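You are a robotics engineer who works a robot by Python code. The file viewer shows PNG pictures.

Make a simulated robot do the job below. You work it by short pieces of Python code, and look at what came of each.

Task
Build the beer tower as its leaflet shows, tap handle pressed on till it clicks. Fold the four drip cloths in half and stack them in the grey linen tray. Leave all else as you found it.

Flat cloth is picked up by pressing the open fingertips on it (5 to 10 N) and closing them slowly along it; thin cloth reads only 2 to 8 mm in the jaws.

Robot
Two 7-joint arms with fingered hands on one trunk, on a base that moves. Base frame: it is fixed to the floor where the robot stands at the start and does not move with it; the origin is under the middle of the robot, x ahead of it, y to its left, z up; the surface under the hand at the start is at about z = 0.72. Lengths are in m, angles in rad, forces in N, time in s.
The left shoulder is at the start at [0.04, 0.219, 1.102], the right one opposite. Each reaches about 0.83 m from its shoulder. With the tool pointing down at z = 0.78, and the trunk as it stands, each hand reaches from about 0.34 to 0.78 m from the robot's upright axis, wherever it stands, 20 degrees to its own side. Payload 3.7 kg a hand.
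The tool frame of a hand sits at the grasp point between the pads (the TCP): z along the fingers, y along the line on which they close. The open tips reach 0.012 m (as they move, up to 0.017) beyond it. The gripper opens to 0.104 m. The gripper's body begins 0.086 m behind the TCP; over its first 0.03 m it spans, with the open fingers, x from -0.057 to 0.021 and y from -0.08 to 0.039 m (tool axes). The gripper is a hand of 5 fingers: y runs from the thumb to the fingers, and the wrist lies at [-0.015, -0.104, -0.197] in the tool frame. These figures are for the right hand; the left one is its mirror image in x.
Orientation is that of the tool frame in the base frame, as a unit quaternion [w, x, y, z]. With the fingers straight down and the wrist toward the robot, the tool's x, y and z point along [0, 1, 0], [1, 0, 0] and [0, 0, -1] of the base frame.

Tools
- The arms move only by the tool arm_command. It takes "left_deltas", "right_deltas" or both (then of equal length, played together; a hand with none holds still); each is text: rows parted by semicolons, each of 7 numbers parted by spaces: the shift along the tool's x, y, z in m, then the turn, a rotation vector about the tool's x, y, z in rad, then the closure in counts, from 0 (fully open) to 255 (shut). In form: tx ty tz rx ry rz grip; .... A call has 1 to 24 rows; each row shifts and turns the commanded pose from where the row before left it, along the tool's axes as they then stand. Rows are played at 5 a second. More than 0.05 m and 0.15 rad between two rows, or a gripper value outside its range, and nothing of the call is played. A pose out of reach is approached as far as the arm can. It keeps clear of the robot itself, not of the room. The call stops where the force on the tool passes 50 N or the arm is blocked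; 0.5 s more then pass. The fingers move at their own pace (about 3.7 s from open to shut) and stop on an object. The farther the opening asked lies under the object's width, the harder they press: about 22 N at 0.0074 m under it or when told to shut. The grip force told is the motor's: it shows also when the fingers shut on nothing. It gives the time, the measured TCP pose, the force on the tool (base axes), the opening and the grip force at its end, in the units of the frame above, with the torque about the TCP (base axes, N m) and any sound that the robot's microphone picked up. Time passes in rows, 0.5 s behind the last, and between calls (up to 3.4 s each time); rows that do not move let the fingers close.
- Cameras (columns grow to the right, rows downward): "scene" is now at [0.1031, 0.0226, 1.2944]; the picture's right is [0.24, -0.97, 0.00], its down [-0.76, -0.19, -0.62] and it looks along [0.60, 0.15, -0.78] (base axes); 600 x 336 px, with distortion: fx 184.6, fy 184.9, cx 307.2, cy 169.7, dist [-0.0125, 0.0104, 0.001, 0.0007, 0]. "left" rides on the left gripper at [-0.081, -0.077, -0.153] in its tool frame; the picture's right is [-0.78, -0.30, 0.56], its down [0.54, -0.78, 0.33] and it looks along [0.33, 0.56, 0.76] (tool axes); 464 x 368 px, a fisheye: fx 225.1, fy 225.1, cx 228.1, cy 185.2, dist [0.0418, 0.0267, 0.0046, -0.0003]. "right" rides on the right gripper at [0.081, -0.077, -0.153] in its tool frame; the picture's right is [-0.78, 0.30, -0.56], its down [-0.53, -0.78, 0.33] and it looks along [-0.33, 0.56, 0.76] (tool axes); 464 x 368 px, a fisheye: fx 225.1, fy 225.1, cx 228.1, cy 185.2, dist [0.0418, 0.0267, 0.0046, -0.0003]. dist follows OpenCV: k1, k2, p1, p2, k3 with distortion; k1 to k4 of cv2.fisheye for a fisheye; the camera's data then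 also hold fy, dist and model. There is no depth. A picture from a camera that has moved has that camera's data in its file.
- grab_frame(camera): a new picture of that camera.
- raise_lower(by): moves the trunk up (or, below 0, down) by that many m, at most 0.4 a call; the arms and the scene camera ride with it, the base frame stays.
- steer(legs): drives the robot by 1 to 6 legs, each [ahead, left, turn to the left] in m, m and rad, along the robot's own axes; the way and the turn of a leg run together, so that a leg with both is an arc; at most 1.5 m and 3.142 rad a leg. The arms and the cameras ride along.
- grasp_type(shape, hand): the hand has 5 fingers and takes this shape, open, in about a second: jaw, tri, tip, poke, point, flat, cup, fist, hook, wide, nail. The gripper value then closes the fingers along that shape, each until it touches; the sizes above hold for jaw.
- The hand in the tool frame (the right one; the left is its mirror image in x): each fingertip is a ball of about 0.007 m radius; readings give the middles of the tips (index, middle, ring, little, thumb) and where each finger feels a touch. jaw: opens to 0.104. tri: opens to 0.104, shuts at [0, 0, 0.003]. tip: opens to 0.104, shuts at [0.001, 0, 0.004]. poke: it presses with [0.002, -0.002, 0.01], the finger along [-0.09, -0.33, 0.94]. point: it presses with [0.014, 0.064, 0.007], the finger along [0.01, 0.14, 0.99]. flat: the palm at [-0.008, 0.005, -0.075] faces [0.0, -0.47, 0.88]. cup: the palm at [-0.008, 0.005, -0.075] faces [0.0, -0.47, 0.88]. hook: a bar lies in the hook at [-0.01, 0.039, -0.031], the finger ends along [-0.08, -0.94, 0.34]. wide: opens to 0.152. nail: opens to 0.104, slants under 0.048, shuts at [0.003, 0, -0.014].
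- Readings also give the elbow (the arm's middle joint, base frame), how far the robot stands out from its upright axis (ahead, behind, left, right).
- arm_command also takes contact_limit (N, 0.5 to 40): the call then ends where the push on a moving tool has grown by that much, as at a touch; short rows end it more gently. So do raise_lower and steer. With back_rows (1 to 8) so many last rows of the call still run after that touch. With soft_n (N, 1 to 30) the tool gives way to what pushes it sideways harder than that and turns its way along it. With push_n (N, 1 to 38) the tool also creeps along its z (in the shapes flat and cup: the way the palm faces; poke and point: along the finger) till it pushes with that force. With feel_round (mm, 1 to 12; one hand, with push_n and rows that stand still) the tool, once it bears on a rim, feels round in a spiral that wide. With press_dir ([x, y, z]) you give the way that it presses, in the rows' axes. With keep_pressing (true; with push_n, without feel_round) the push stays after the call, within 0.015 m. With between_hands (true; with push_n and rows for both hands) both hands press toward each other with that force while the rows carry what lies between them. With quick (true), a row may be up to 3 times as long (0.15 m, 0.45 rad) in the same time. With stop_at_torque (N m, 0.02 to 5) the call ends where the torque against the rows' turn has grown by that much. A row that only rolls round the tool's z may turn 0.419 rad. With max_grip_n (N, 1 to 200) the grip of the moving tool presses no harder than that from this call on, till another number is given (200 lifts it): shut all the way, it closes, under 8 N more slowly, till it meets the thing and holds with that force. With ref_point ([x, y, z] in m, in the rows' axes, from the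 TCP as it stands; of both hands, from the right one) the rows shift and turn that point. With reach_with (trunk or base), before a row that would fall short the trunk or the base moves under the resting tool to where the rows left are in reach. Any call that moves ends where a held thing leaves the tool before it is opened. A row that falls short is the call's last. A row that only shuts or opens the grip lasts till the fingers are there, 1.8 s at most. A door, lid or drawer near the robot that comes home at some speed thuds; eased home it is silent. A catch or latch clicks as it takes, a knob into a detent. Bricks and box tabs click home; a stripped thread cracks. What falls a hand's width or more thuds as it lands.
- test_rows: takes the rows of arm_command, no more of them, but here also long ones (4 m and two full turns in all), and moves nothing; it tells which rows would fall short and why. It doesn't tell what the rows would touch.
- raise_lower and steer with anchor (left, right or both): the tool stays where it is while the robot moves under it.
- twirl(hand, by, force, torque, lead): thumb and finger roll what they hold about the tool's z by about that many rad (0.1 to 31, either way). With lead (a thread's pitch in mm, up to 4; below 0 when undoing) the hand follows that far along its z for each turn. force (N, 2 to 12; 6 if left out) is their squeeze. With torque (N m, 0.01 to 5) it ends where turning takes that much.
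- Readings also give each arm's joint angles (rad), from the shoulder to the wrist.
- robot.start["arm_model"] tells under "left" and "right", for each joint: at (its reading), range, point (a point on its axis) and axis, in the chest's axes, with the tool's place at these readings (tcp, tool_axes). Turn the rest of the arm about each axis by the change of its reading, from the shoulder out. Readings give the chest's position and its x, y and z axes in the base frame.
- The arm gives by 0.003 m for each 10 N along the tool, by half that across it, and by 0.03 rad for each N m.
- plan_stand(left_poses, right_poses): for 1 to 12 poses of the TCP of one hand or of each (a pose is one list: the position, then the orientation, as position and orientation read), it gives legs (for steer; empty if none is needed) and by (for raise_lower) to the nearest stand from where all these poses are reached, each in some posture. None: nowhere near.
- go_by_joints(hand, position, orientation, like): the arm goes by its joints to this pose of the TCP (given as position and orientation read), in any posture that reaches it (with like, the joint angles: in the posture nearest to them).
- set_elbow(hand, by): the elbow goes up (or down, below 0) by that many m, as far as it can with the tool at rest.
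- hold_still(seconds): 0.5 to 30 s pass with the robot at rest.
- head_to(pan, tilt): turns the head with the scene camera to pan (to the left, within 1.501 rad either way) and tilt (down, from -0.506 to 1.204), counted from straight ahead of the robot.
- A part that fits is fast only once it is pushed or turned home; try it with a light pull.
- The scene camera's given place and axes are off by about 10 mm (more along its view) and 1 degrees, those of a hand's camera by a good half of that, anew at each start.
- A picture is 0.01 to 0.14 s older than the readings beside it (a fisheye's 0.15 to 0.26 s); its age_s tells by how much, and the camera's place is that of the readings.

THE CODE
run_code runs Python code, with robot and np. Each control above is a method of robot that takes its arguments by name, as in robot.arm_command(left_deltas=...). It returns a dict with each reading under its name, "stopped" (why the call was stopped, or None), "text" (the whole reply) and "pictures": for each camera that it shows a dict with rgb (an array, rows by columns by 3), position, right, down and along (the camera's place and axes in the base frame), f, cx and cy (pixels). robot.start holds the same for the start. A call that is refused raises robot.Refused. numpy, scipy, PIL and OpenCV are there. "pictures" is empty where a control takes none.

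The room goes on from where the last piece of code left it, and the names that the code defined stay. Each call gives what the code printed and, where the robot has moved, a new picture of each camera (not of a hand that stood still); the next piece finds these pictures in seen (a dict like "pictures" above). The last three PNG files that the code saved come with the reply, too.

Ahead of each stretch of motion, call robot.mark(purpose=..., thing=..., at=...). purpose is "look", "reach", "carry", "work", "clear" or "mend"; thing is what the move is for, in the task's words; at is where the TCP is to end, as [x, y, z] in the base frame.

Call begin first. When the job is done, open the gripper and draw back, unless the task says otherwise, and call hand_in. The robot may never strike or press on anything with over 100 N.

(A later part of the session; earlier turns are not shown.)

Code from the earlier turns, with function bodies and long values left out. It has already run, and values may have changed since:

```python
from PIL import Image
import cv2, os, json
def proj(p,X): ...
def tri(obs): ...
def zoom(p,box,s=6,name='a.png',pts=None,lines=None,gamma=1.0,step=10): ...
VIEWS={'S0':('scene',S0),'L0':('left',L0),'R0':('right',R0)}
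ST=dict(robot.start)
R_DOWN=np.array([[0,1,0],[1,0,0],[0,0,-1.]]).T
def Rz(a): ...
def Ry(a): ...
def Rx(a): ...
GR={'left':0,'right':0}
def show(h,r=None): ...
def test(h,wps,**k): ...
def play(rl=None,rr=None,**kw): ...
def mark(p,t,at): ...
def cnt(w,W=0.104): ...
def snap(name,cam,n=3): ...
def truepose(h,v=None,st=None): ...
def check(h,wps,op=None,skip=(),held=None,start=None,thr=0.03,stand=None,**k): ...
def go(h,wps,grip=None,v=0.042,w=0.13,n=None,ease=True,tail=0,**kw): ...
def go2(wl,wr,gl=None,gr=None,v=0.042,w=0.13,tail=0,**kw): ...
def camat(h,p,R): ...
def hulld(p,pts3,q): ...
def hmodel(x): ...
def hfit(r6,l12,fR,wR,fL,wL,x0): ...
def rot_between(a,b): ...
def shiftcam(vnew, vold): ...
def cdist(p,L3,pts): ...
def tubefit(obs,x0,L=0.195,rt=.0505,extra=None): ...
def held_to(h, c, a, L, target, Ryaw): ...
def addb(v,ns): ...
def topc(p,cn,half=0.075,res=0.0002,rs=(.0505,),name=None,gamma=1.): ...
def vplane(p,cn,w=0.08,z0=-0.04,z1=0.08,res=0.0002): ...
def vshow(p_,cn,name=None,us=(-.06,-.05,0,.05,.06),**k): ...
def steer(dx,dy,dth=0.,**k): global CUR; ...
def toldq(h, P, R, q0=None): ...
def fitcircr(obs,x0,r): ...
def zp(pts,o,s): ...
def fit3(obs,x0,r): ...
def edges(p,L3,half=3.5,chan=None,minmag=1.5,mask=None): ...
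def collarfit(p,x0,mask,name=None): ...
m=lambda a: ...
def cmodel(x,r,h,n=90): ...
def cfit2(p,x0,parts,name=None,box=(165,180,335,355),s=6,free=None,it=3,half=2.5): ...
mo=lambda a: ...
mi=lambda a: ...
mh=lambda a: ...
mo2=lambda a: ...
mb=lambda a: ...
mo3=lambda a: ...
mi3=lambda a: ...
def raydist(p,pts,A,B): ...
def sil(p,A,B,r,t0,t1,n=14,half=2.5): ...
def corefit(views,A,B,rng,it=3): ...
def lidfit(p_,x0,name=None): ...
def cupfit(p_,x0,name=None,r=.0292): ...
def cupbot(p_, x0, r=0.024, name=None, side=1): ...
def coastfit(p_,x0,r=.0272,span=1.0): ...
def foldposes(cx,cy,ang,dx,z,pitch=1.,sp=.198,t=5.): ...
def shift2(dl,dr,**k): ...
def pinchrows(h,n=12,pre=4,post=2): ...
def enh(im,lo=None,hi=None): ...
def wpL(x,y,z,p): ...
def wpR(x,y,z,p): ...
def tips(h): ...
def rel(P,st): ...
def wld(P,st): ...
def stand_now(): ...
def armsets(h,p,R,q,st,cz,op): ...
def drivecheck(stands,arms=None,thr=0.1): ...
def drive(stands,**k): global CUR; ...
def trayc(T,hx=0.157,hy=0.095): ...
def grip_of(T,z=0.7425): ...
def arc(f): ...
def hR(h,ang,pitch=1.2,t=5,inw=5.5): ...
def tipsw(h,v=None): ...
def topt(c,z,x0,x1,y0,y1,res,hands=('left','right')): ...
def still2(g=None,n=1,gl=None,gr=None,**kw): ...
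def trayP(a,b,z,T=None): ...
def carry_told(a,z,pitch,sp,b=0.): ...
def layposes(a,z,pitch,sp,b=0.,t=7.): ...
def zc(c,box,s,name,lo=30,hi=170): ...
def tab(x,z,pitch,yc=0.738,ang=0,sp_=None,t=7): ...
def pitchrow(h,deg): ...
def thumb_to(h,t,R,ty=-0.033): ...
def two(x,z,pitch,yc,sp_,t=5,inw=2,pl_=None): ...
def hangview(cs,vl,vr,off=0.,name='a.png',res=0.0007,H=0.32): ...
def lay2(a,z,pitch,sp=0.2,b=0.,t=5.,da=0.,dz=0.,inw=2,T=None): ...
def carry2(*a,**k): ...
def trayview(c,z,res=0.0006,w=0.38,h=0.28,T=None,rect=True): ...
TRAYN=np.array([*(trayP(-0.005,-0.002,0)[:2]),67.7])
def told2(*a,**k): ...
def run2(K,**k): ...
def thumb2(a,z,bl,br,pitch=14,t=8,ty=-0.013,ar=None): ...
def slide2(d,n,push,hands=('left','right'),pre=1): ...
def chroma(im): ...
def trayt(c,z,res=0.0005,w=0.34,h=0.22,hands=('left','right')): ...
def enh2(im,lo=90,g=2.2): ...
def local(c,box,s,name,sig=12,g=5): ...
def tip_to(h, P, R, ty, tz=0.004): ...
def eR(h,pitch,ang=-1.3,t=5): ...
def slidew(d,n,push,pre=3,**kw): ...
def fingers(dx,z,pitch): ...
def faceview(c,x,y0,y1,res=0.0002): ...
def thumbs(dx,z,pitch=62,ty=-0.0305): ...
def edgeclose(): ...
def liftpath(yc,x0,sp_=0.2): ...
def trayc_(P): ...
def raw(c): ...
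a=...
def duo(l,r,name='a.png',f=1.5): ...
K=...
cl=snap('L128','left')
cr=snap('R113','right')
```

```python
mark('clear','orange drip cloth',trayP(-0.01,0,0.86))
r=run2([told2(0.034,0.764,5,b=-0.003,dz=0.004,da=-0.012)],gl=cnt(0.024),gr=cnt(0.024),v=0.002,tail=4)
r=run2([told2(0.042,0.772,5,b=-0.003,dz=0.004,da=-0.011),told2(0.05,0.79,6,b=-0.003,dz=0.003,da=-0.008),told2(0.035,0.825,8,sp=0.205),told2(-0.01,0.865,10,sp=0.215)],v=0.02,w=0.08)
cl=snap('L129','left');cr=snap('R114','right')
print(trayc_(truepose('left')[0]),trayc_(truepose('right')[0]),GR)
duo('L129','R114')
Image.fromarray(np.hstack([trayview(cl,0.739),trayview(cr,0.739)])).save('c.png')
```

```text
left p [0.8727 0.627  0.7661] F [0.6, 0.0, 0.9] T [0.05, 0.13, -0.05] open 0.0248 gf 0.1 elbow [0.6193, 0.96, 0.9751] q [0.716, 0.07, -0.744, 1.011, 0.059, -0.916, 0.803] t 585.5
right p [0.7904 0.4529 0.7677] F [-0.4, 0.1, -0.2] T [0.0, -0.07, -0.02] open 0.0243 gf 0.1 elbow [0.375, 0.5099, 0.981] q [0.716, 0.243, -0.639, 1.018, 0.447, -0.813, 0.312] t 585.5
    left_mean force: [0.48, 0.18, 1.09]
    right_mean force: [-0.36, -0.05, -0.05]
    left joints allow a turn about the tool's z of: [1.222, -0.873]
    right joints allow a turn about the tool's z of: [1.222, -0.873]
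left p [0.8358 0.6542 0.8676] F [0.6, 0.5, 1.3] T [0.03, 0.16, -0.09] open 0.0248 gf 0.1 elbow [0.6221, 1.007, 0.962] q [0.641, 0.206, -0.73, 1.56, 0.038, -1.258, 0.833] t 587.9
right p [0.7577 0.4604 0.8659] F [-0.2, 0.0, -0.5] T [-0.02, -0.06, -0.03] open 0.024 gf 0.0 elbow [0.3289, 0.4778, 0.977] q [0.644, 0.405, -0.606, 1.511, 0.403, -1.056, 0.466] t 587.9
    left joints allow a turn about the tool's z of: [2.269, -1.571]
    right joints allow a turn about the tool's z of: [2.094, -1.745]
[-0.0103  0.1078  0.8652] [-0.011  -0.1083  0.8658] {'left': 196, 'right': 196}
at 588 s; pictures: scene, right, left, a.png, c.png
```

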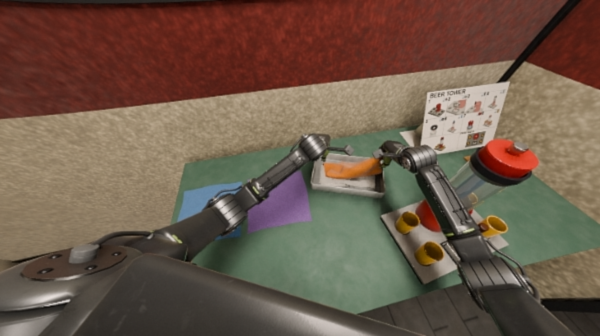

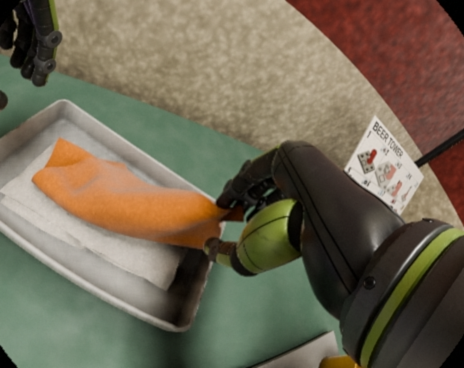

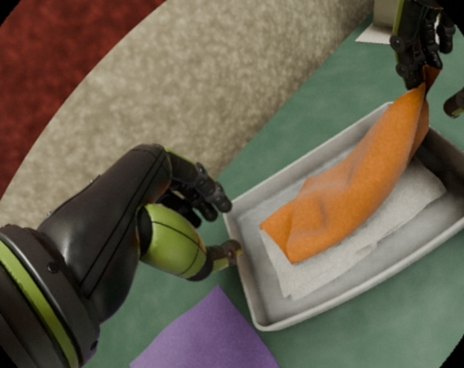

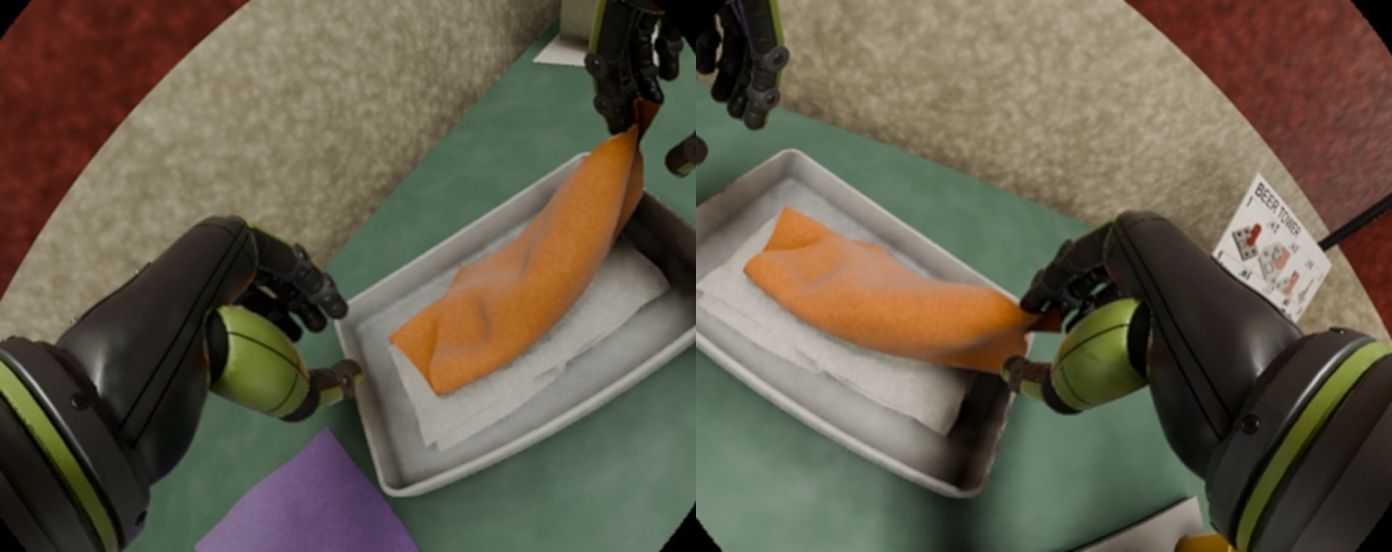

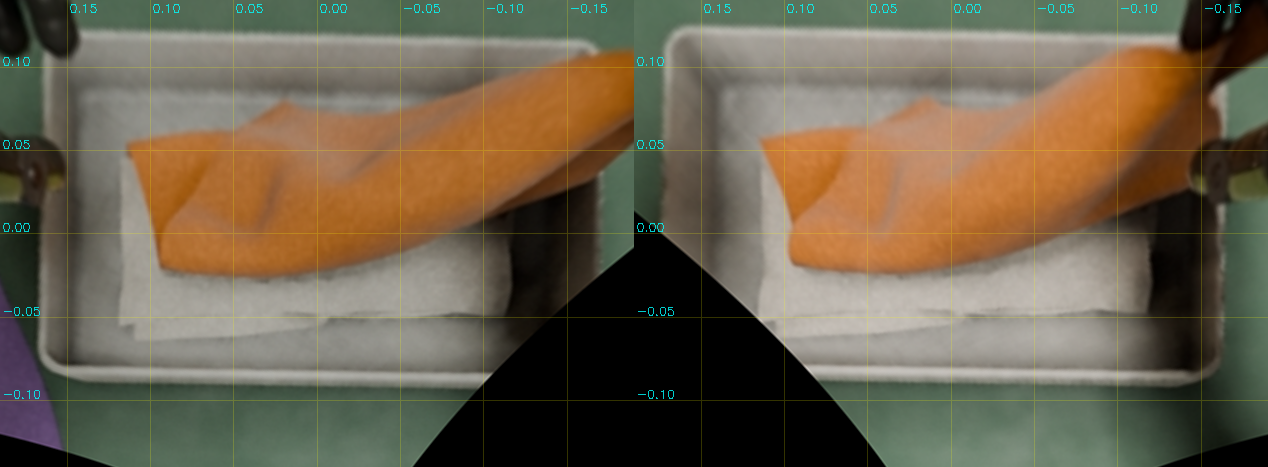

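```python
def crop(v,x0,x1,y0,y1,f=5,g=0.65):
    im=VIEWS[v][1]['rgb'][y0:y1,x0:x1].astype(np.float32)
    im=(255*(np.clip(im,0,255)/255.)**g).astype(np.uint8)
    return cv2.resize(im,None,fx=f,fy=f,interpolation=cv2.INTER_CUBIC)
snap('L129','left',8);snap('R114','right',8)
Image.fromarray(np.hstack([crop('L129',364,464,20,160,6),crop('R114',180,300,140,280,6)])).save('a.png')
print({k:v for k,v in ST.items() if 'touch' in k or 'tip' in k})
```

```text
{'left_fingertips': [[-0.0061, 0.019, 0.0037], [0.0109, 0.0183, 0.0036], [0.0282, 0.0194, 0.0009], [0.0435, 0.0211, -0.013], [0.0, -0.0206, 0.004]], 'right_fingertips': [[0.0059, 0.0202, 0.0045], [-0.0113, 0.0187, 0.004], [-0.0269, 0.0195, 0.0001], [-0.0423, 0.0223, -0.0114], [0.0009, -0.0197, 0.0031]], 'left_touch': [None, [0.0105, 0.0443, -0.0054], None, None, None], 'right_touch': [None, None, None, None, [-0.0011, -0.0054, 0.0113]]}
at 588 s; pictures: a.png
```

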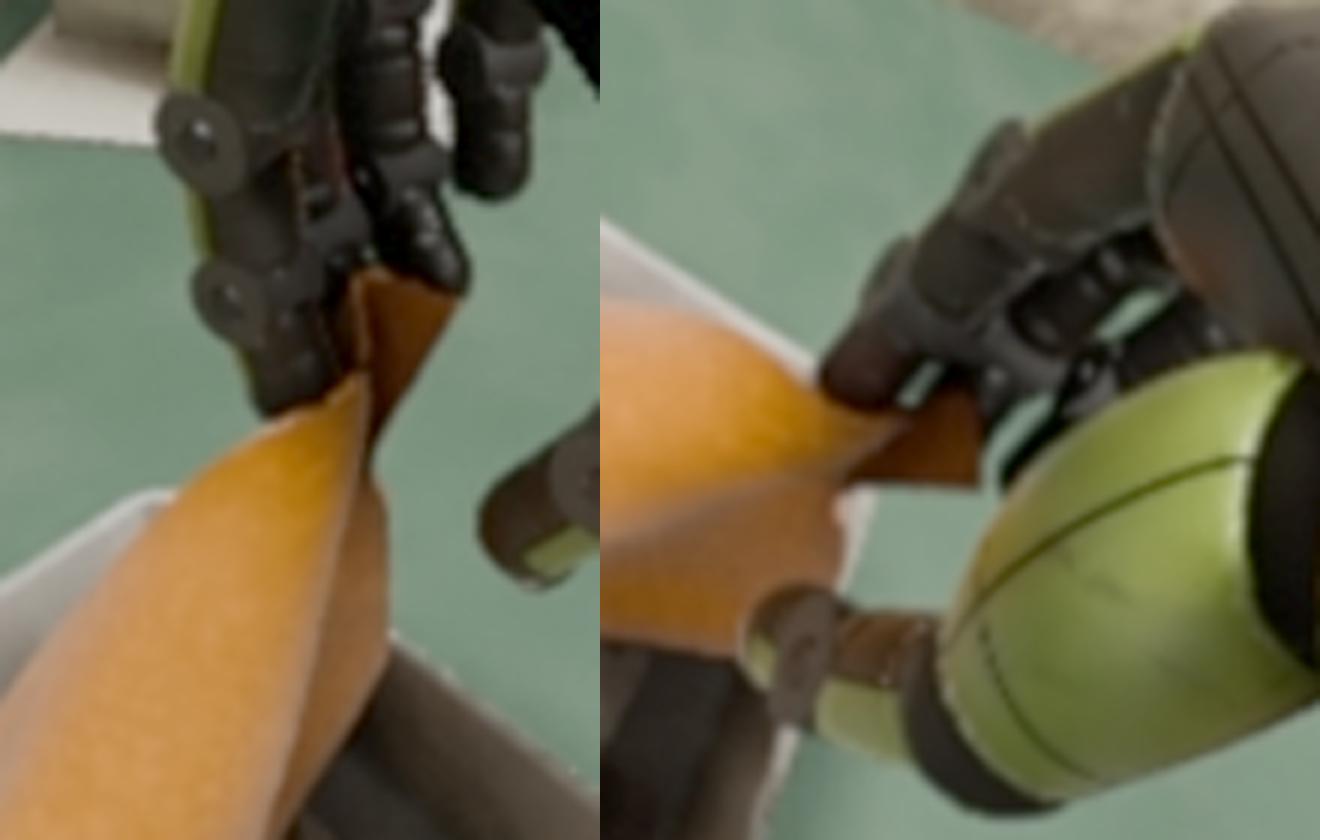

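```python
AN=TRAYN[2]-90
def shake(phi,roll=90):
    # left hand: roll 0 = fingers down, roll 90 = little finger down; phi = heading of the fingers in the tray frame at roll 90
    R0_=Rx(-roll)@R_DOWN
    return Rz(AN+phi+90)@R0_
print(shake(-90,90).round(2), Rz(-AN)@shake(-90,90))
Rr=Rz(AN)@Ry(-38)@hR('right',0,0,5,2)
wr=[toldq('right',trayP(-0.02,-0.09,0.95),Rz(AN)@Ry(-22)@hR('right',0,0,5,2)),toldq('right',trayP(-0.03,-0.04,1.13),Rr)]
wl=[toldq('left',trayP(-0.04,0.16,0.90),shake(-80,35)),toldq('left',trayP(-0.06,0.17,0.92),shake(-70,75))]
check('right',wr,thr=0.15);check('left',wl,thr=0.1)
test('right',wr);test('left',wl)
```

```text
[[ 0.    0.93 -0.38]
 [ 0.   -0.38 -0.93]
 [-1.    0.   -0.  ]] [[-0.  1.  0.]
 [ 0. -0. -1.]
 [-1.  0. -0.]]
right n 14 ik err 0.0 q [ 0.9   0.39 -0.65  2.01  0.18 -1.32  0.71] elbow [0.377 0.454 1.029] {'hand-tube': (0.084, 0), 'hand-table': (0.13, 0), 'hand-collar': (0.078, 0), 'hand-knob': (0.118, 0), 'hand-lid': (0.087, 0), 'arm-tube': (0.064, 0), 'arm-base': (0.131, 0), 'arm-handle': (0.136, 0), 'arm-collar': (0.059, 0), 'arm-knob': (0.102, 0), 'arm-lid': (0.072, 0), 'arm-cupD': (0.142, 0), 'arm-cupC': (0.116, 0)}
left n 17 ik err 0.0 q [ 0.08  0.42 -0.27  1.83  0.7  -0.42  1.15] elbow [0.519 1.143 0.915] {}
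9 every row is in reach
right fingertips at the last pose, as now bent (base frame): [[0.785, 0.531, 1.139], [0.78, 0.515, 1.138], [0.774, 0.5, 1.141], [0.764, 0.486, 1.151], [0.754, 0.536, 1.116]]
12 every row is in reach
left fingertips at the last pose, as now bent (base frame): [[0.831, 0.725, 0.928], [0.831, 0.729, 0.911], [0.832, 0.737, 0.896], [0.835, 0.753, 0.885], [0.792, 0.729, 0.922]]
at 588 s; pictures: scene
```

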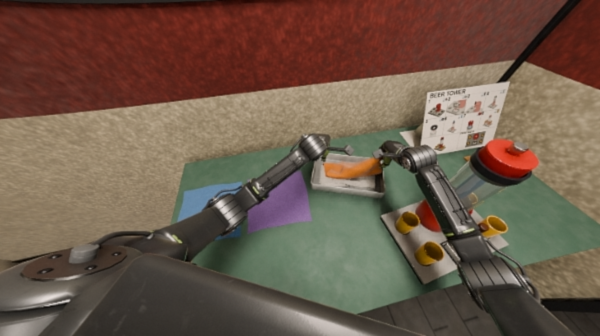

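```python
mark('mend','orange drip cloth: lift it by the caught corner to take the other corner again',trayP(-0.03,-0.04,1.13))
r=play(None,['0 0 0 0 0 0 255']*2,max_grip_n=10);show('right',r)
r=go2(wl,wr,gl=cnt(0.06),v=0.024,w=0.11,tail=2)
cl=snap('L130','left');cr=snap('R115','right');cs=snap('S70','scene')
print(trayc_(truepose('left')[0]),trayc_(truepose('right')[0]),GR)
duo('L130','R115')
Image.fromarray(crop('S70',240,460,60,230,5,0.8)).save('b.png')
```

```text
right p [0.7581 0.4607 0.866 ] F [-0.3, 0.2, 0.1] T [-0.04, -0.02, -0.04] open 0.0 gf 9.5 elbow [0.33, 0.478, 0.9769] q [0.646, 0.403, -0.606, 1.51, 0.403, -1.056, 0.464] t 590.2
    left_mean force: [0.62, 0.29, 1.2]
    right_mean force: [-0.3, 0.16, -0.11]
    right joints allow a turn about the tool's z of: [2.094, -1.745]
left p [0.8123 0.7312 0.9223] F [1.3, -0.8, 1.9] T [0.29, 0.15, -0.14] open 0.059 gf 0.0 elbow [0.5, 1.1231, 0.9041] q [0.059, 0.319, -0.18, 1.833, 0.787, -0.492, 0.962] t 594.5
right p [0.7664 0.5305 1.1303] F [-0.7, 0.4, -0.4] T [-0.06, -0.05, -0.09] open 0.0 gf 9.6 elbow [0.3819, 0.4781, 1.013] q [0.836, 0.321, -0.557, 2.005, 0.159, -1.332, 0.606] t 594.5
    left_mean force: [1.13, -0.68, 1.85]
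    right_mean force: [-0.57, 0.26, -0.35]
    left joints allow a turn about the tool's z of: [5.585, -2.618]
    right joints allow a turn about the tool's z of: [1.571, -3.84]
[-0.0607  0.1695  0.9189] [-0.0294 -0.0402  1.13  ] {'left': 108, 'right': 255}
at 596 s; pictures: scene, right, left, a.png, b.png
```

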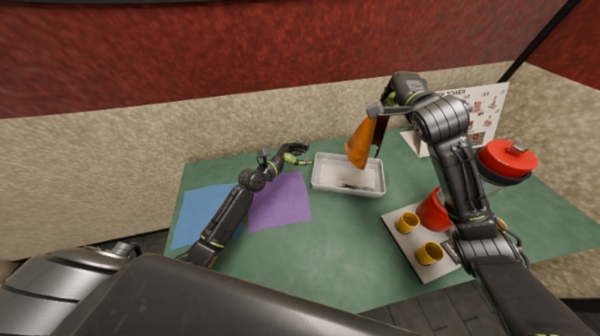

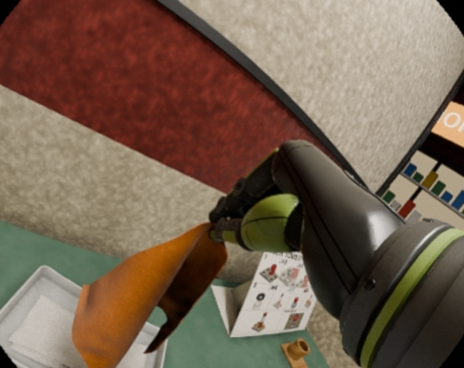

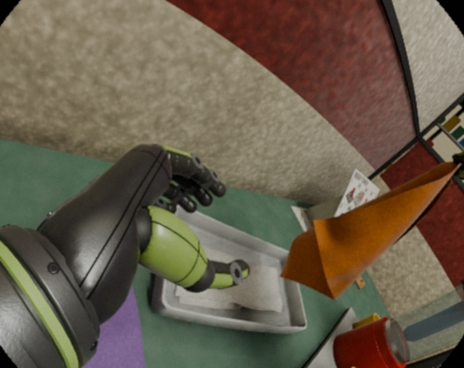

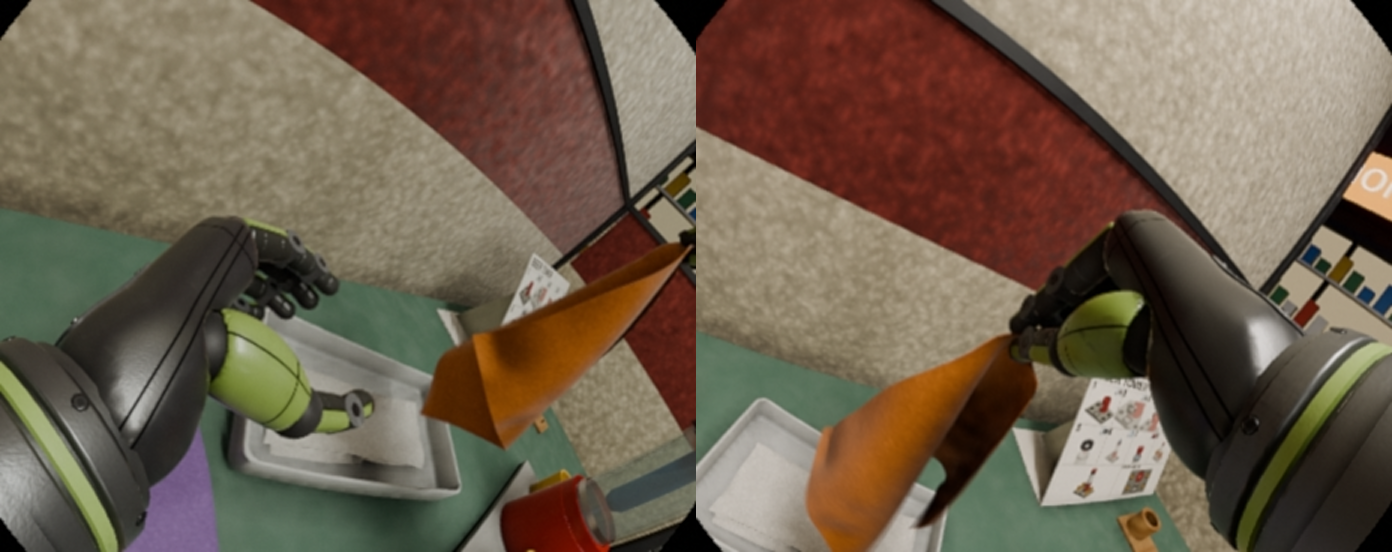

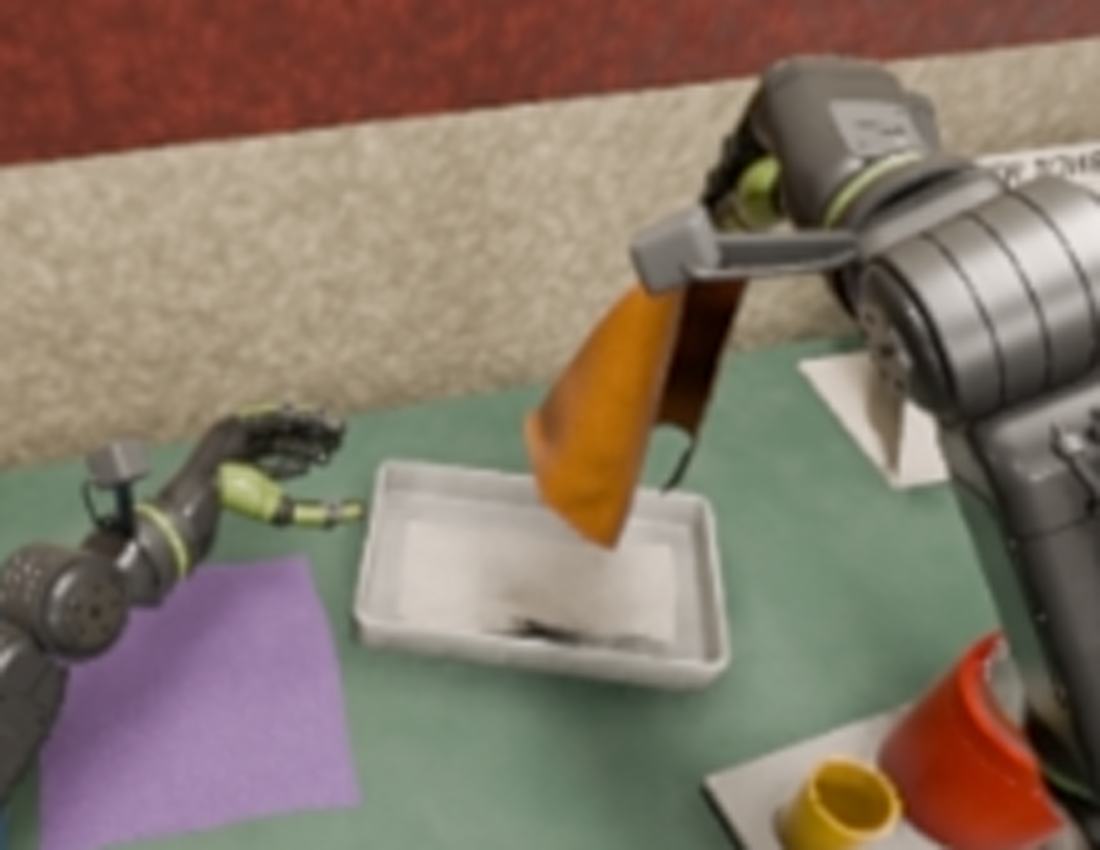

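```python
cl=snap('L130','left',6);cr=snap('R115','right',6);cs=snap('S70','scene',6)
zoom(cl,(264,140,464,320),5,'a.png',gamma=0.65)
zoom(cr,(50,200,250,368),5,'b.png',gamma=0.65)
zoom(cs,(330,100,410,180),11,'c.png',gamma=0.65)
```

```text
at 602 s; pictures: a.png, b.png, c.png
```

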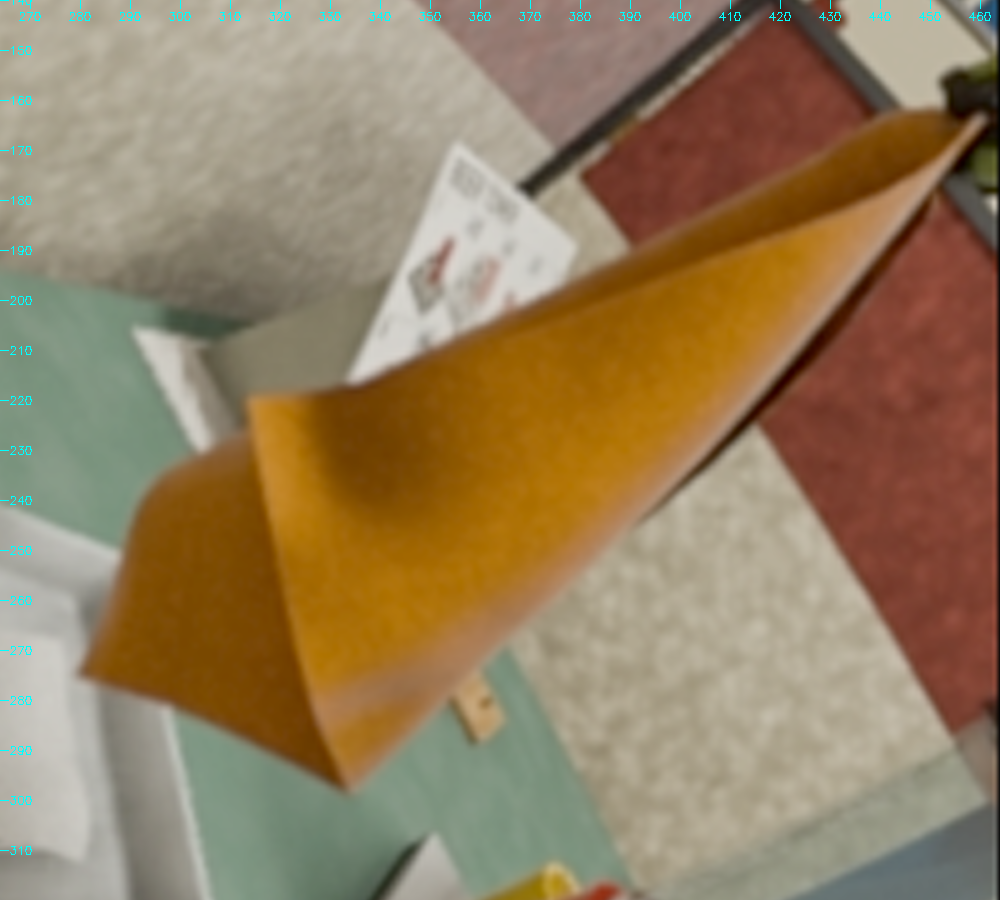

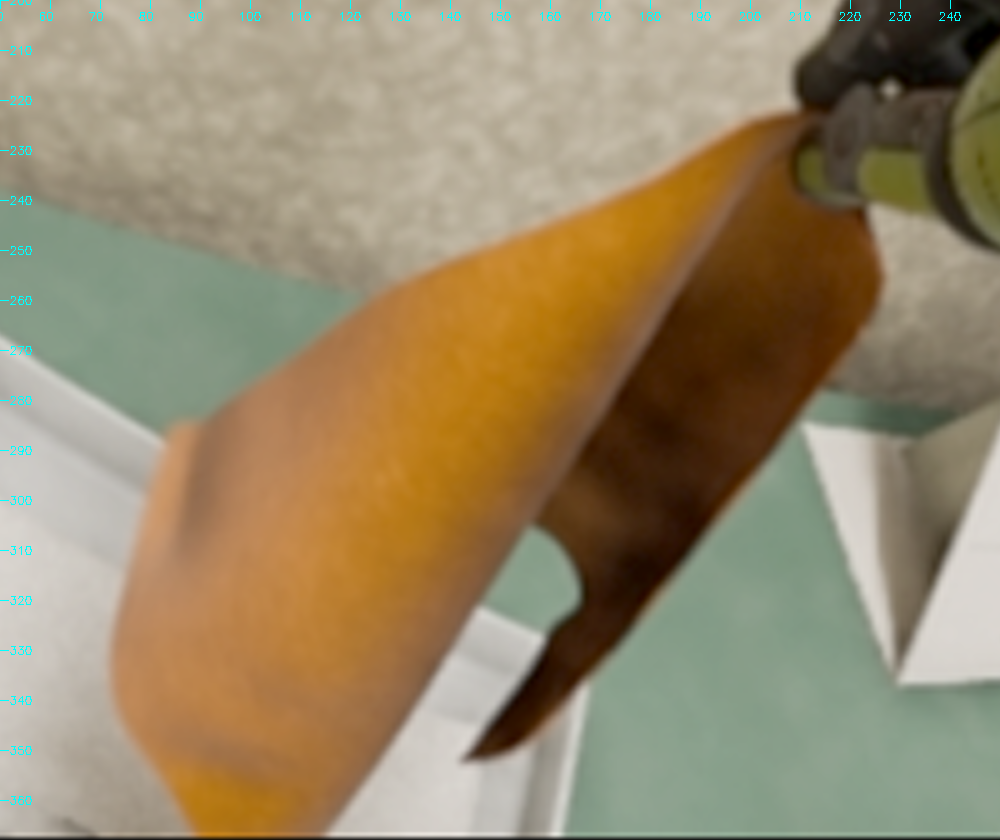

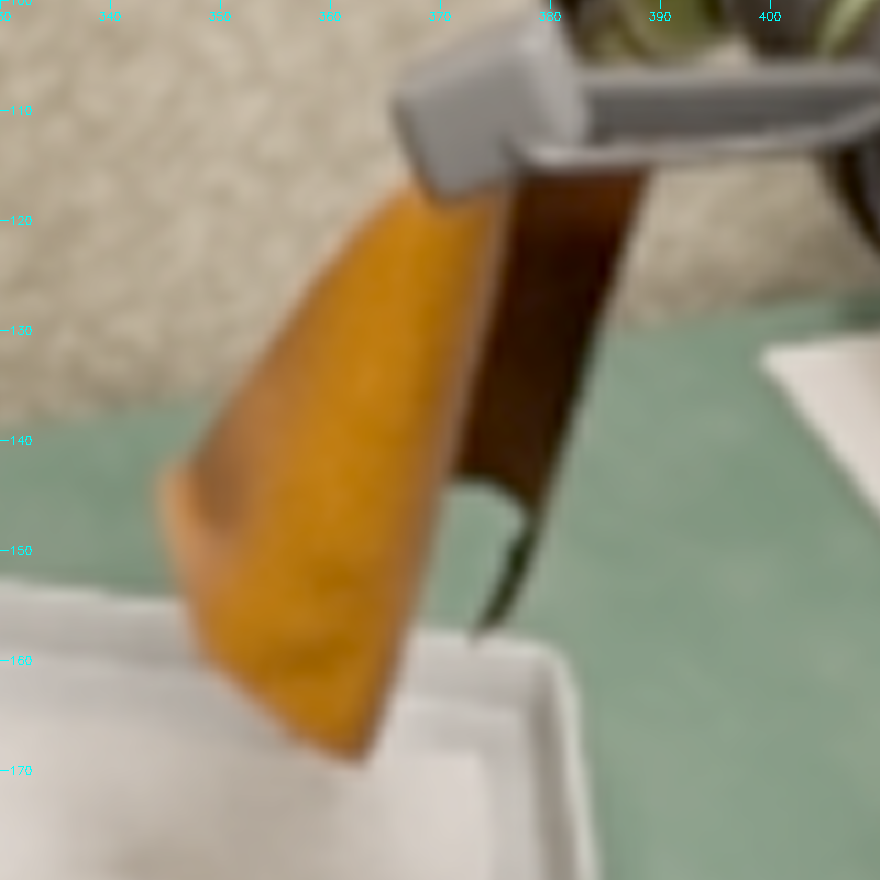

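```python
Cn,e=tri([(cl,(314,219)),(cr,(85,284.5)),(cs,(345.5,142.5))]);print('corner',trayc_(Cn),e,np.linalg.norm(Cn-truepose('right')[0]))
X,e=tri([(cl,(314,219)),(cr,(85,284.5))]);print('corner LR',trayc_(X),e)
F_,e=tri([(cl,(333,298)),(cs,(362.5,169))]);print('fold end',trayc_(F_),e,np.linalg.norm(F_-Cn))
X,e=tri([(cr,(142,352)),(cs,(373,158))]);print('other',trayc_(X),e,np.linalg.norm(X-truepose('right')[0]))
X,e=tri([(cl,(280,274)),(cs,(373,158))]);print('other?',trayc_(X),e,np.linalg.norm(X-truepose('right')[0]))
X,e=tri([(cl,(280,274)),(cr,(142,352))]);print('other??',trayc_(X),e,np.linalg.norm(X-truepose('right')[0]))
# hem: match silhouettes by epipolar search
def curve(pts,n=200):
    pts=np.array(pts,float);d=np.r_[0,np.cumsum(np.linalg.norm(np.diff(pts,axis=0),axis=1))];t=np.linspace(0,d[-1],n);return np.c_[np.interp(t,d,pts[:,0]),np.interp(t,d,pts[:,1])]
def match(c1,p1,c2,cv_):
    best=min(((sum(tri([(c1,p1),(c2,q)])[1]),tuple(q)) for q in cv_));return tri([(c1,p1),(c2,best[1])])[0],best
hemR=curve([(210,222),(200,225),(183,235),(160,244),(135,255),(112,269),(92,283),(85,284.5)])
hemS=curve([(367,116.5),(360,125),(353,134),(347,141.5),(345.5,142.5)])
for p1 in [(440,179),(420,186),(390,196.5),(365,206),(345,215),(330,219)]:
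    X,b=match(cl,p1,cr,hemR);Y,b2=match(cl,p1,cs,hemS);print(p1,trayc_(X),round(b[0],4),trayc_(Y),round(b2[0],4))
edR=curve([(85,284.5),(80,295),(76,310),(72,332),(74,344),(83,356),(89,367)])
edS=curve([(345.5,142.5),(344.5,145),(346,153),(349,160),(356,166),(362.5,169)])
for p1 in [(316,232),(319,247),(323,265),(327,282)]:
    X,b=match(cl,p1,cr,edR);Y,b2=match(cl,p1,cs,edS);print(p1,trayc_(X),round(b[0],4),trayc_(Y),round(b2[0],4))
```

```text
corner [-0.0065  0.0386  0.9384] [0.001, 0.0018, 0.0019] 0.2084068158304674
corner LR [-0.0072  0.04    0.9386] [0.0009, 0.0009]
fold end [-0.0875 -0.031   0.895 ] [0.0008, 0.0008] 0.11527562588874257
other [-0.0466 -0.0649  0.9144] [0.0007, 0.0007] 0.21765994040488504
other? [ 0.0434 -0.1011  0.7789] [0.0272, 0.0272] 0.3636994711700877
other?? [ 0.0332 -0.111   0.7487] [0.0006, 0.0006] 0.3928001745967163
(440, 179) [-0.0425 -0.002   1.0867] 0.0002 [-0.0438 -0.0018  1.0855] 0.0032
(420, 186) [-0.0388  0.0076  1.0635] 0.0 [-0.0353  0.0009  1.0641] 0.0002
(390, 196.5) [-0.0313  0.0169  1.0292] 0.0 [-0.0277  0.0108  1.029 ] 0.0
(365, 206) [-0.0264  0.0248  0.9996] 0.0002 [-0.0232  0.0198  0.9988] 0.0
(345, 215) [-0.0254  0.0329  0.975 ] 0.0002 [-0.0229  0.0292  0.974 ] 0.0
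(330, 219) [-0.0203  0.0385  0.958 ] 0.002 [-0.0181  0.0339  0.9558] 0.0
(316, 232) [-0.0251  0.0381  0.9338] 0.0002 [-0.025   0.0379  0.9336] 0.0002
(319, 247) [-0.0429  0.0333  0.9287] 0.0002 [-0.0431  0.0338  0.9289] 0.0002
(323, 265) [-0.0633  0.0267  0.9231] 0.0 [-0.0627  0.0254  0.9226] 0.0002
(327, 282) [-0.0779  0.0083  0.9123] 0.0 [-0.0776  0.0075  0.9119] 0.0
at 602 s; pictures: none, as the robot has not moved
```

```python
PR0,RR0=truepose('right')
hv=Rz(AN)@np.array([-0.346,-0.175,0.923]);ev=Rz(AN)@np.array([-0.918,-0.129,-0.369])
def frame(hv,ev):
    z=ev/np.linalg.norm(ev);x=-(hv-z*(hv@z));x/=np.linalg.norm(x);return np.c_[x,np.cross(z,x),z]
def turned(psi,P):
    Rr=Rz(psi)@RR0;c=P+Rz(psi)@(Cn-PR0);return Rr,c,Rz(psi)@frame(hv,ev)
for psi,P in [(65,trayP(-0.08,0.06,1.13)),(75,trayP(-0.08,0.08,1.13)),(75,trayP(-0.10,0.10,1.12))]:
    Rr,c,RL=turned(psi,P);print(psi,trayc_(c),(Rz(-AN)@RL).round(2).T)
    wr=[toldq('right',P,Rr)];g=c+RL@[-0.02,0,0.012]
    wl=[toldq('left',g-RL[:,2]*0.06,RL)]
    check('right',wr,thr=0.08);check('left',wl,thr=0.1);test('right',wr);test('left',wl+[toldq('left',g,RL)])
```

```text
65 [-0.1417  0.1141  0.9384] [[-0.01  0.39 -0.92]
 [ 0.96 -0.25 -0.12]
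 [-0.27 -0.89 -0.37]]
right n 15 ik err 0.0 q [ 1.02  0.42 -0.63  1.58  1.66 -1.04 -0.53] elbow [0.388 0.439 1.064] {'arm-tube': (0.07, 15), 'arm-collar': (0.054, 15), 'arm-lid': (0.053, 15)}
left n 8 ik err 0.0 q [ 0.35  0.67 -0.37  1.83  1.52 -0.89  0.66] elbow [0.605 1.174 0.974] {}
11 every row is in reach
right fingertips at the last pose, as now bent (base frame): [[0.757, 0.652, 1.13], [0.768, 0.638, 1.127], [0.776, 0.623, 1.129], [0.785, 0.608, 1.139], [0.754, 0.641, 1.122]]
8 every row is in reach
left fingertips at the last pose, as now bent (base frame): [[0.732, 0.669, 0.954], [0.734, 0.675, 0.938], [0.739, 0.684, 0.924], [0.751, 0.696, 0.914], [0.674, 0.716, 0.956]]
75 [-0.1502  0.1225  0.9384] [[-0.08  0.38 -0.92]
 [ 0.99 -0.08 -0.12]
 [-0.11 -0.92 -0.37]]
right n 17 ik err 0.0 q [ 1.07  0.31 -0.62  1.4   1.78 -1.19 -0.72] elbow [0.418 0.46  1.073] {'arm-tube': (0.07, 15), 'arm-collar': (0.054, 15), 'arm-lid': (0.053, 15)}
left n 6 ik err 0.0 q [ 0.17  0.67 -0.27  2.02  1.26 -0.8   0.91] elbow [0.568 1.196 0.961] {}
12 every row is in reach
right fingertips at the last pose, as now bent (base frame): [[0.763, 0.67, 1.13], [0.776, 0.659, 1.127], [0.787, 0.645, 1.129], [0.798, 0.632, 1.139], [0.762, 0.659, 1.123]]
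7 every row is in reach
left fingertips at the last pose, as now bent (base frame): [[0.735, 0.683, 0.955], [0.736, 0.69, 0.939], [0.739, 0.699, 0.925], [0.749, 0.713, 0.915], [0.669, 0.72, 0.958]]
75 [-0.1702  0.1425  0.9284] [[-0.08  0.38 -0.92]
 [ 0.99 -0.08 -0.12]
 [-0.11 -0.92 -0.37]]
right n 17 ik err 0.0 q [ 1.03  0.33 -0.66  1.5   1.75 -1.12 -0.66] elbow [0.411 0.461 1.062] {'arm-tube': (0.074, 15), 'arm-collar': (0.06, 15), 'arm-lid': (0.062, 14)}
left n 6 ik err 0.0 q [ 0.06  0.75 -0.23  2.07  1.34 -0.74  0.85] elbow [0.554 1.226 0.973] {}
12 every row is in reach
right fingertips at the last pose, as now bent (base frame): [[0.751, 0.696, 1.12], [0.765, 0.685, 1.117], [0.776, 0.671, 1.119], [0.787, 0.658, 1.129], [0.751, 0.685, 1.112]]
7 every row is in reach
left fingertips at the last pose, as now bent (base frame): [[0.724, 0.709, 0.945], [0.725, 0.715, 0.929], [0.728, 0.725, 0.915], [0.738, 0.739, 0.905], [0.658, 0.746, 0.947]]
at 606 s; pictures: scene
```

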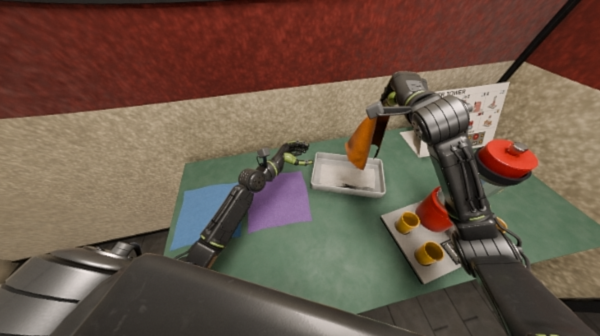

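```python
P=trayP(-0.10,0.09,1.12);Rr,c,RL=turned(72,P)
wr=[toldq('right',P,Rr)];g=c+RL@[-0.02,0,0.012]
wl=[toldq('left',g-RL[:,2]*0.065,RL)]
mark('mend','orange drip cloth: offer its free corner to the left hand',g-RL[:,2]*0.065)
r=go2(wl,wr,gl=cnt(0.056),v=0.024,w=0.085,tail=3)
cl=snap('L131','left',4);cr=snap('R116','right',4);cs=snap('S71','scene',4)
print(trayc_(truepose('left')[0]),trayc_(truepose('right')[0]),trayc_(c))
print(proj(cl,[c]),proj(cr,[c]),proj(cs,[c]))
zoom(cl,(180,130,380,310),5,'a.png',gamma=0.65,pts=proj(cl,[c]))
zoom(cr,(0,200,250,368),4,'b.png',gamma=0.65,pts=proj(cr,[c]))
u=proj(cs,[c]).ravel()
zoom(cs,(int(u[0])-40,int(u[1])-45,int(u[0])+50,int(u[1])+45),10,'c.png',gamma=0.65,pts=u)
```

```text
left p [0.7246 0.7763 0.9674] F [0.7, -1.5, 1.3] T [0.25, 0.01, -0.12] open 0.0553 gf 0.0 elbow [0.5631, 1.2201, 0.9719] q [0.119, 0.745, -0.248, 2.026, 1.398, -0.78, 0.792] t 610.4
right p [0.7498 0.6776 1.1201] F [-0.2, -1.0, 0.7] T [-0.07, 0.03, 0.05] open 0.0 gf 10.1 elbow [0.403, 0.466, 1.0489] q [0.981, 0.325, -0.581, 1.564, 1.662, -1.145, -0.597] t 610.4
    left_mean force: [0.56, -1.33, 1.28]
    right_mean force: [-0.07, -0.95, 0.54]
    left joints allow a turn about the tool's z of: [3.316, -3.142]
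    right joints allow a turn about the tool's z of: [3.491, -2.269]
[-0.1583  0.1772  0.9666] [-0.1005  0.0902  1.1194] [-0.1679  0.1361  0.9284]
[[239.1497 244.7708]] [[ 87.4673 284.9864]] [[313.4201 176.7342]]
at 612 s; pictures: scene, right, left, a.png, b.png, c.png
```

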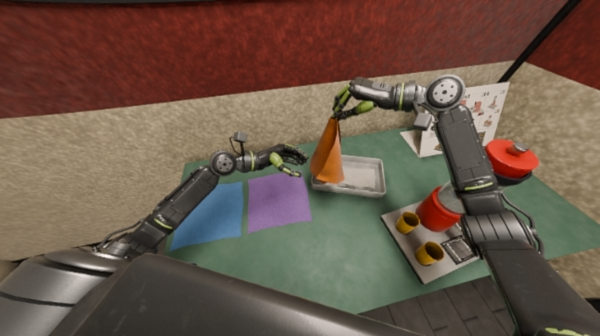

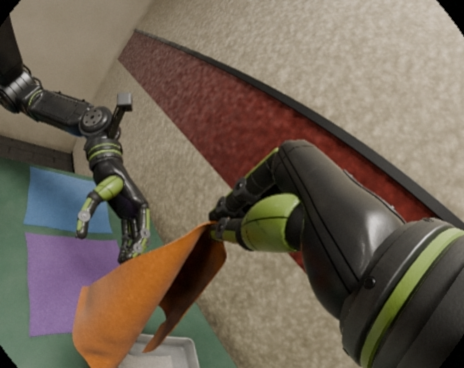

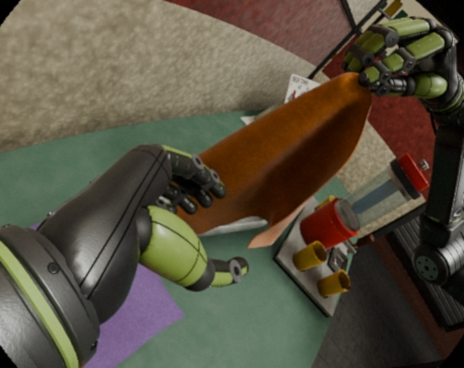

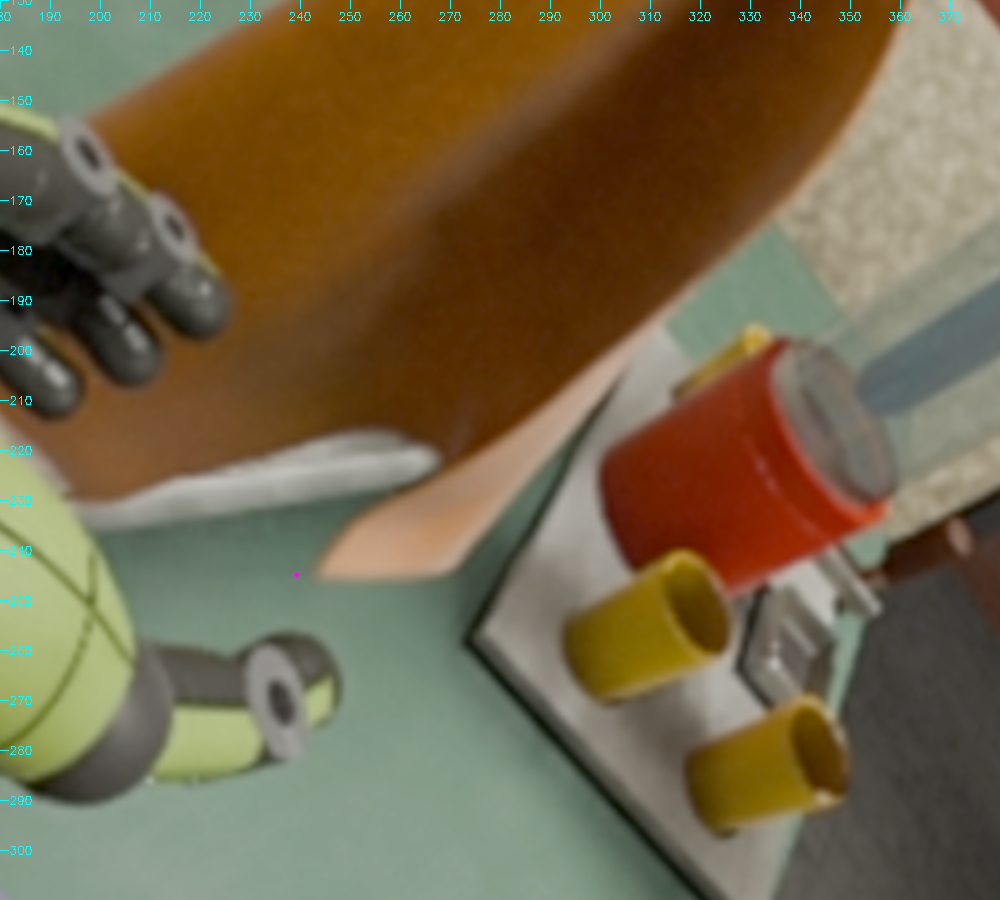

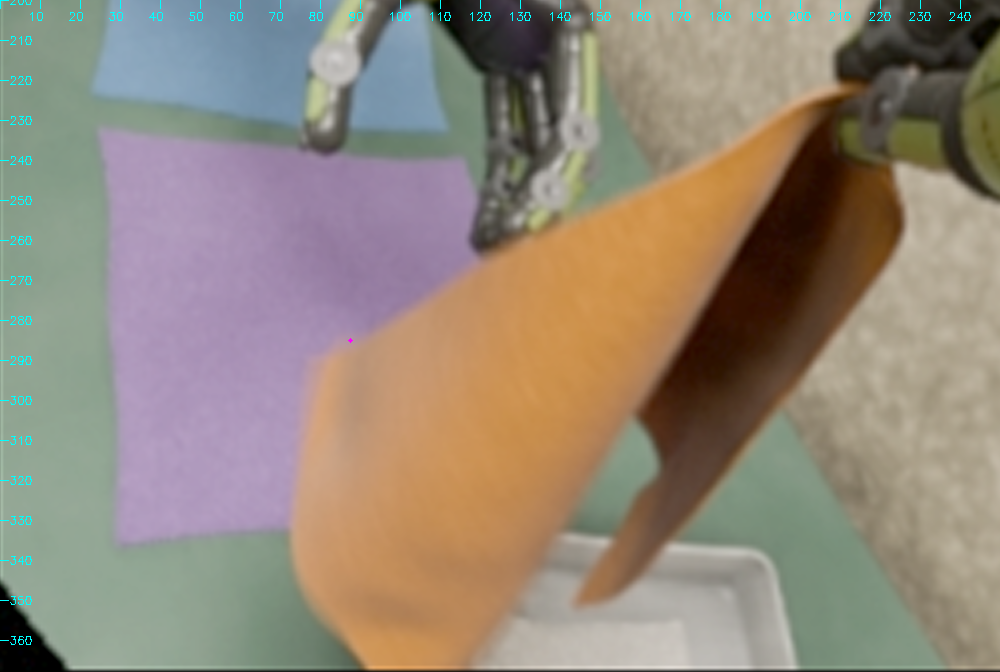

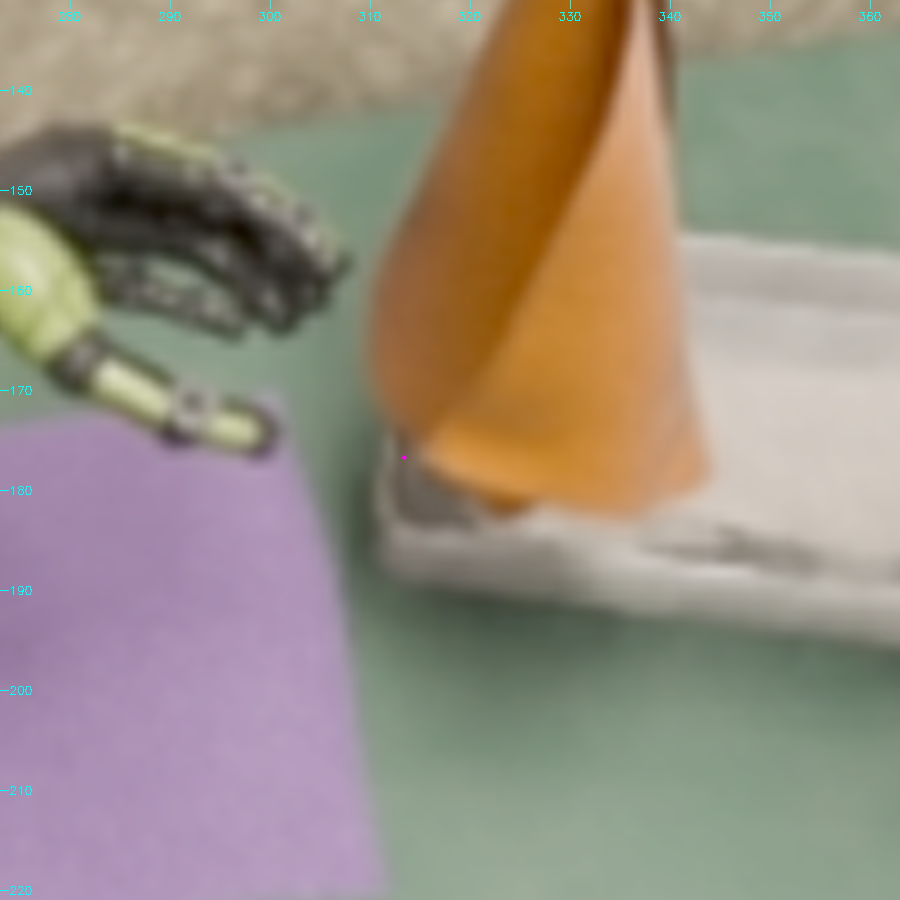

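```python
PL,RLt=truepose('left')
def inL(X): return (RLt.T@(X-PL)).round(4)
Cn2,e=tri([(cl,(243,245)),(cr,(78.5,289))]);print('corner',trayc_(Cn2),e,inL(Cn2))
X,e=tri([(cl,(243,245)),(cr,(78.5,289)),(cs,(315,176))]);print('corner',trayc_(X),e,inL(X))
hemR=curve([(210,222),(200,225),(183,236),(160,246),(135,257),(112,271),(92,284),(78.5,289)])
for p1 in [(252,233),(268,223),(290,209),(312,194),(335,174)]:
    X,b=match(cl,p1,cr,hemR);print('hem',p1,inL(X),round(b[0],4))
edR=curve([(78.5,289),(76,300),(74,315),(73,335),(76,346),(83,357),(89,367)])
for p1 in [(250,245.5),(260,245.5),(270,244.5)]:
    X,b=match(cl,p1,cr,edR);print('edge',p1,inL(X),round(b[0],4))
# far bulge: silhouette in scene vs lower edge in left picture
for p in [(310,162),(311,170),(313,152)]:
    X,b=match(cs,p,cl,curve([(165,215),(180,212),(195,230),(225,224),(255,216),(268,222)]));print('bulge',p,inL(X),round(b[0],4))
print(ST['left_fingertips'])
```

```text
corner [-0.1733  0.1291  0.9258] [0.0047, 0.0047] [ 0.02   -0.0044  0.0615]
corner [-0.1716  0.13    0.9296] [0.0029, 0.0075, 0.0054] [ 0.0168 -0.0032  0.059 ]
hem (252, 233) [0.0004 0.0035 0.0512] 0.0002
hem (268, 223) [-0.0199  0.0038  0.0508] 0.0
hem (290, 209) [-0.0464  0.0041  0.0501] 0.0002
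hem (312, 194) [-0.0721  0.0047  0.0491] 0.0
hem (335, 174) [-0.1003  0.0074  0.0459] 0.0002
edge (250, 245.5) [0.0437 0.0202 0.1323] 0.0
edge (260, 245.5) [0.0266 0.0106 0.1249] 0.0
edge (270, 244.5) [0.0105 0.0031 0.1182] 0.0
bulge (310, 162) [-0.0234  0.0051  0.0188] 0.0054
bulge (311, 170) [0.0222 0.0235 0.0388] 0.0002
bulge (313, 152) [-0.037   0.013   0.0131] 0.0366
[[-0.0059, 0.035, 0.004], [0.0109, 0.0358, 0.0038], [0.0288, 0.0361, 0.0002], [0.0419, 0.0372, -0.0122], [-0.0001, -0.0362, 0.0032]]
at 612 s; pictures: none, as the robot has not moved
```

```python
tg=PL+RLt@[-0.001,0.0,0.061]
mark('mend','orange drip cloth: take its free corner with the left hand',tg)
r=go('left',[toldq('left',tg,RLt)],grip=cnt(0.036),v=0.014,tail=2)
cl=snap('L132','left',4);cr=snap('R117','right',4);cs=snap('S72','scene',4)
zoom(cl,(150,150,330,300),6,'a.png',gamma=0.65)
zoom(cr,(20,220,180,368),6,'b.png',gamma=0.65,pts=proj(cr,tipsw('left')))
zoom(cs,(280,135,360,200),12,'c.png',gamma=0.65,pts=proj(cs,tipsw('left')))
```

```text
left p [0.6942 0.7273 0.9466] F [1.0, -1.2, 1.5] T [0.27, 0.02, -0.16] open 0.0372 gf 0.1 elbow [0.5548, 1.1839, 0.946] q [0.145, 0.611, -0.374, 2.033, 1.164, -0.756, 0.902] t 614.2
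    left_mean force: [0.78, -1.34, 1.37]
    right_mean force: [-0.14, -1.04, 0.42]
    left joints allow a turn about the tool's z of: [3.316, -2.443]
at 614 s; pictures: scene, left, a.png, b.png, c.png
```

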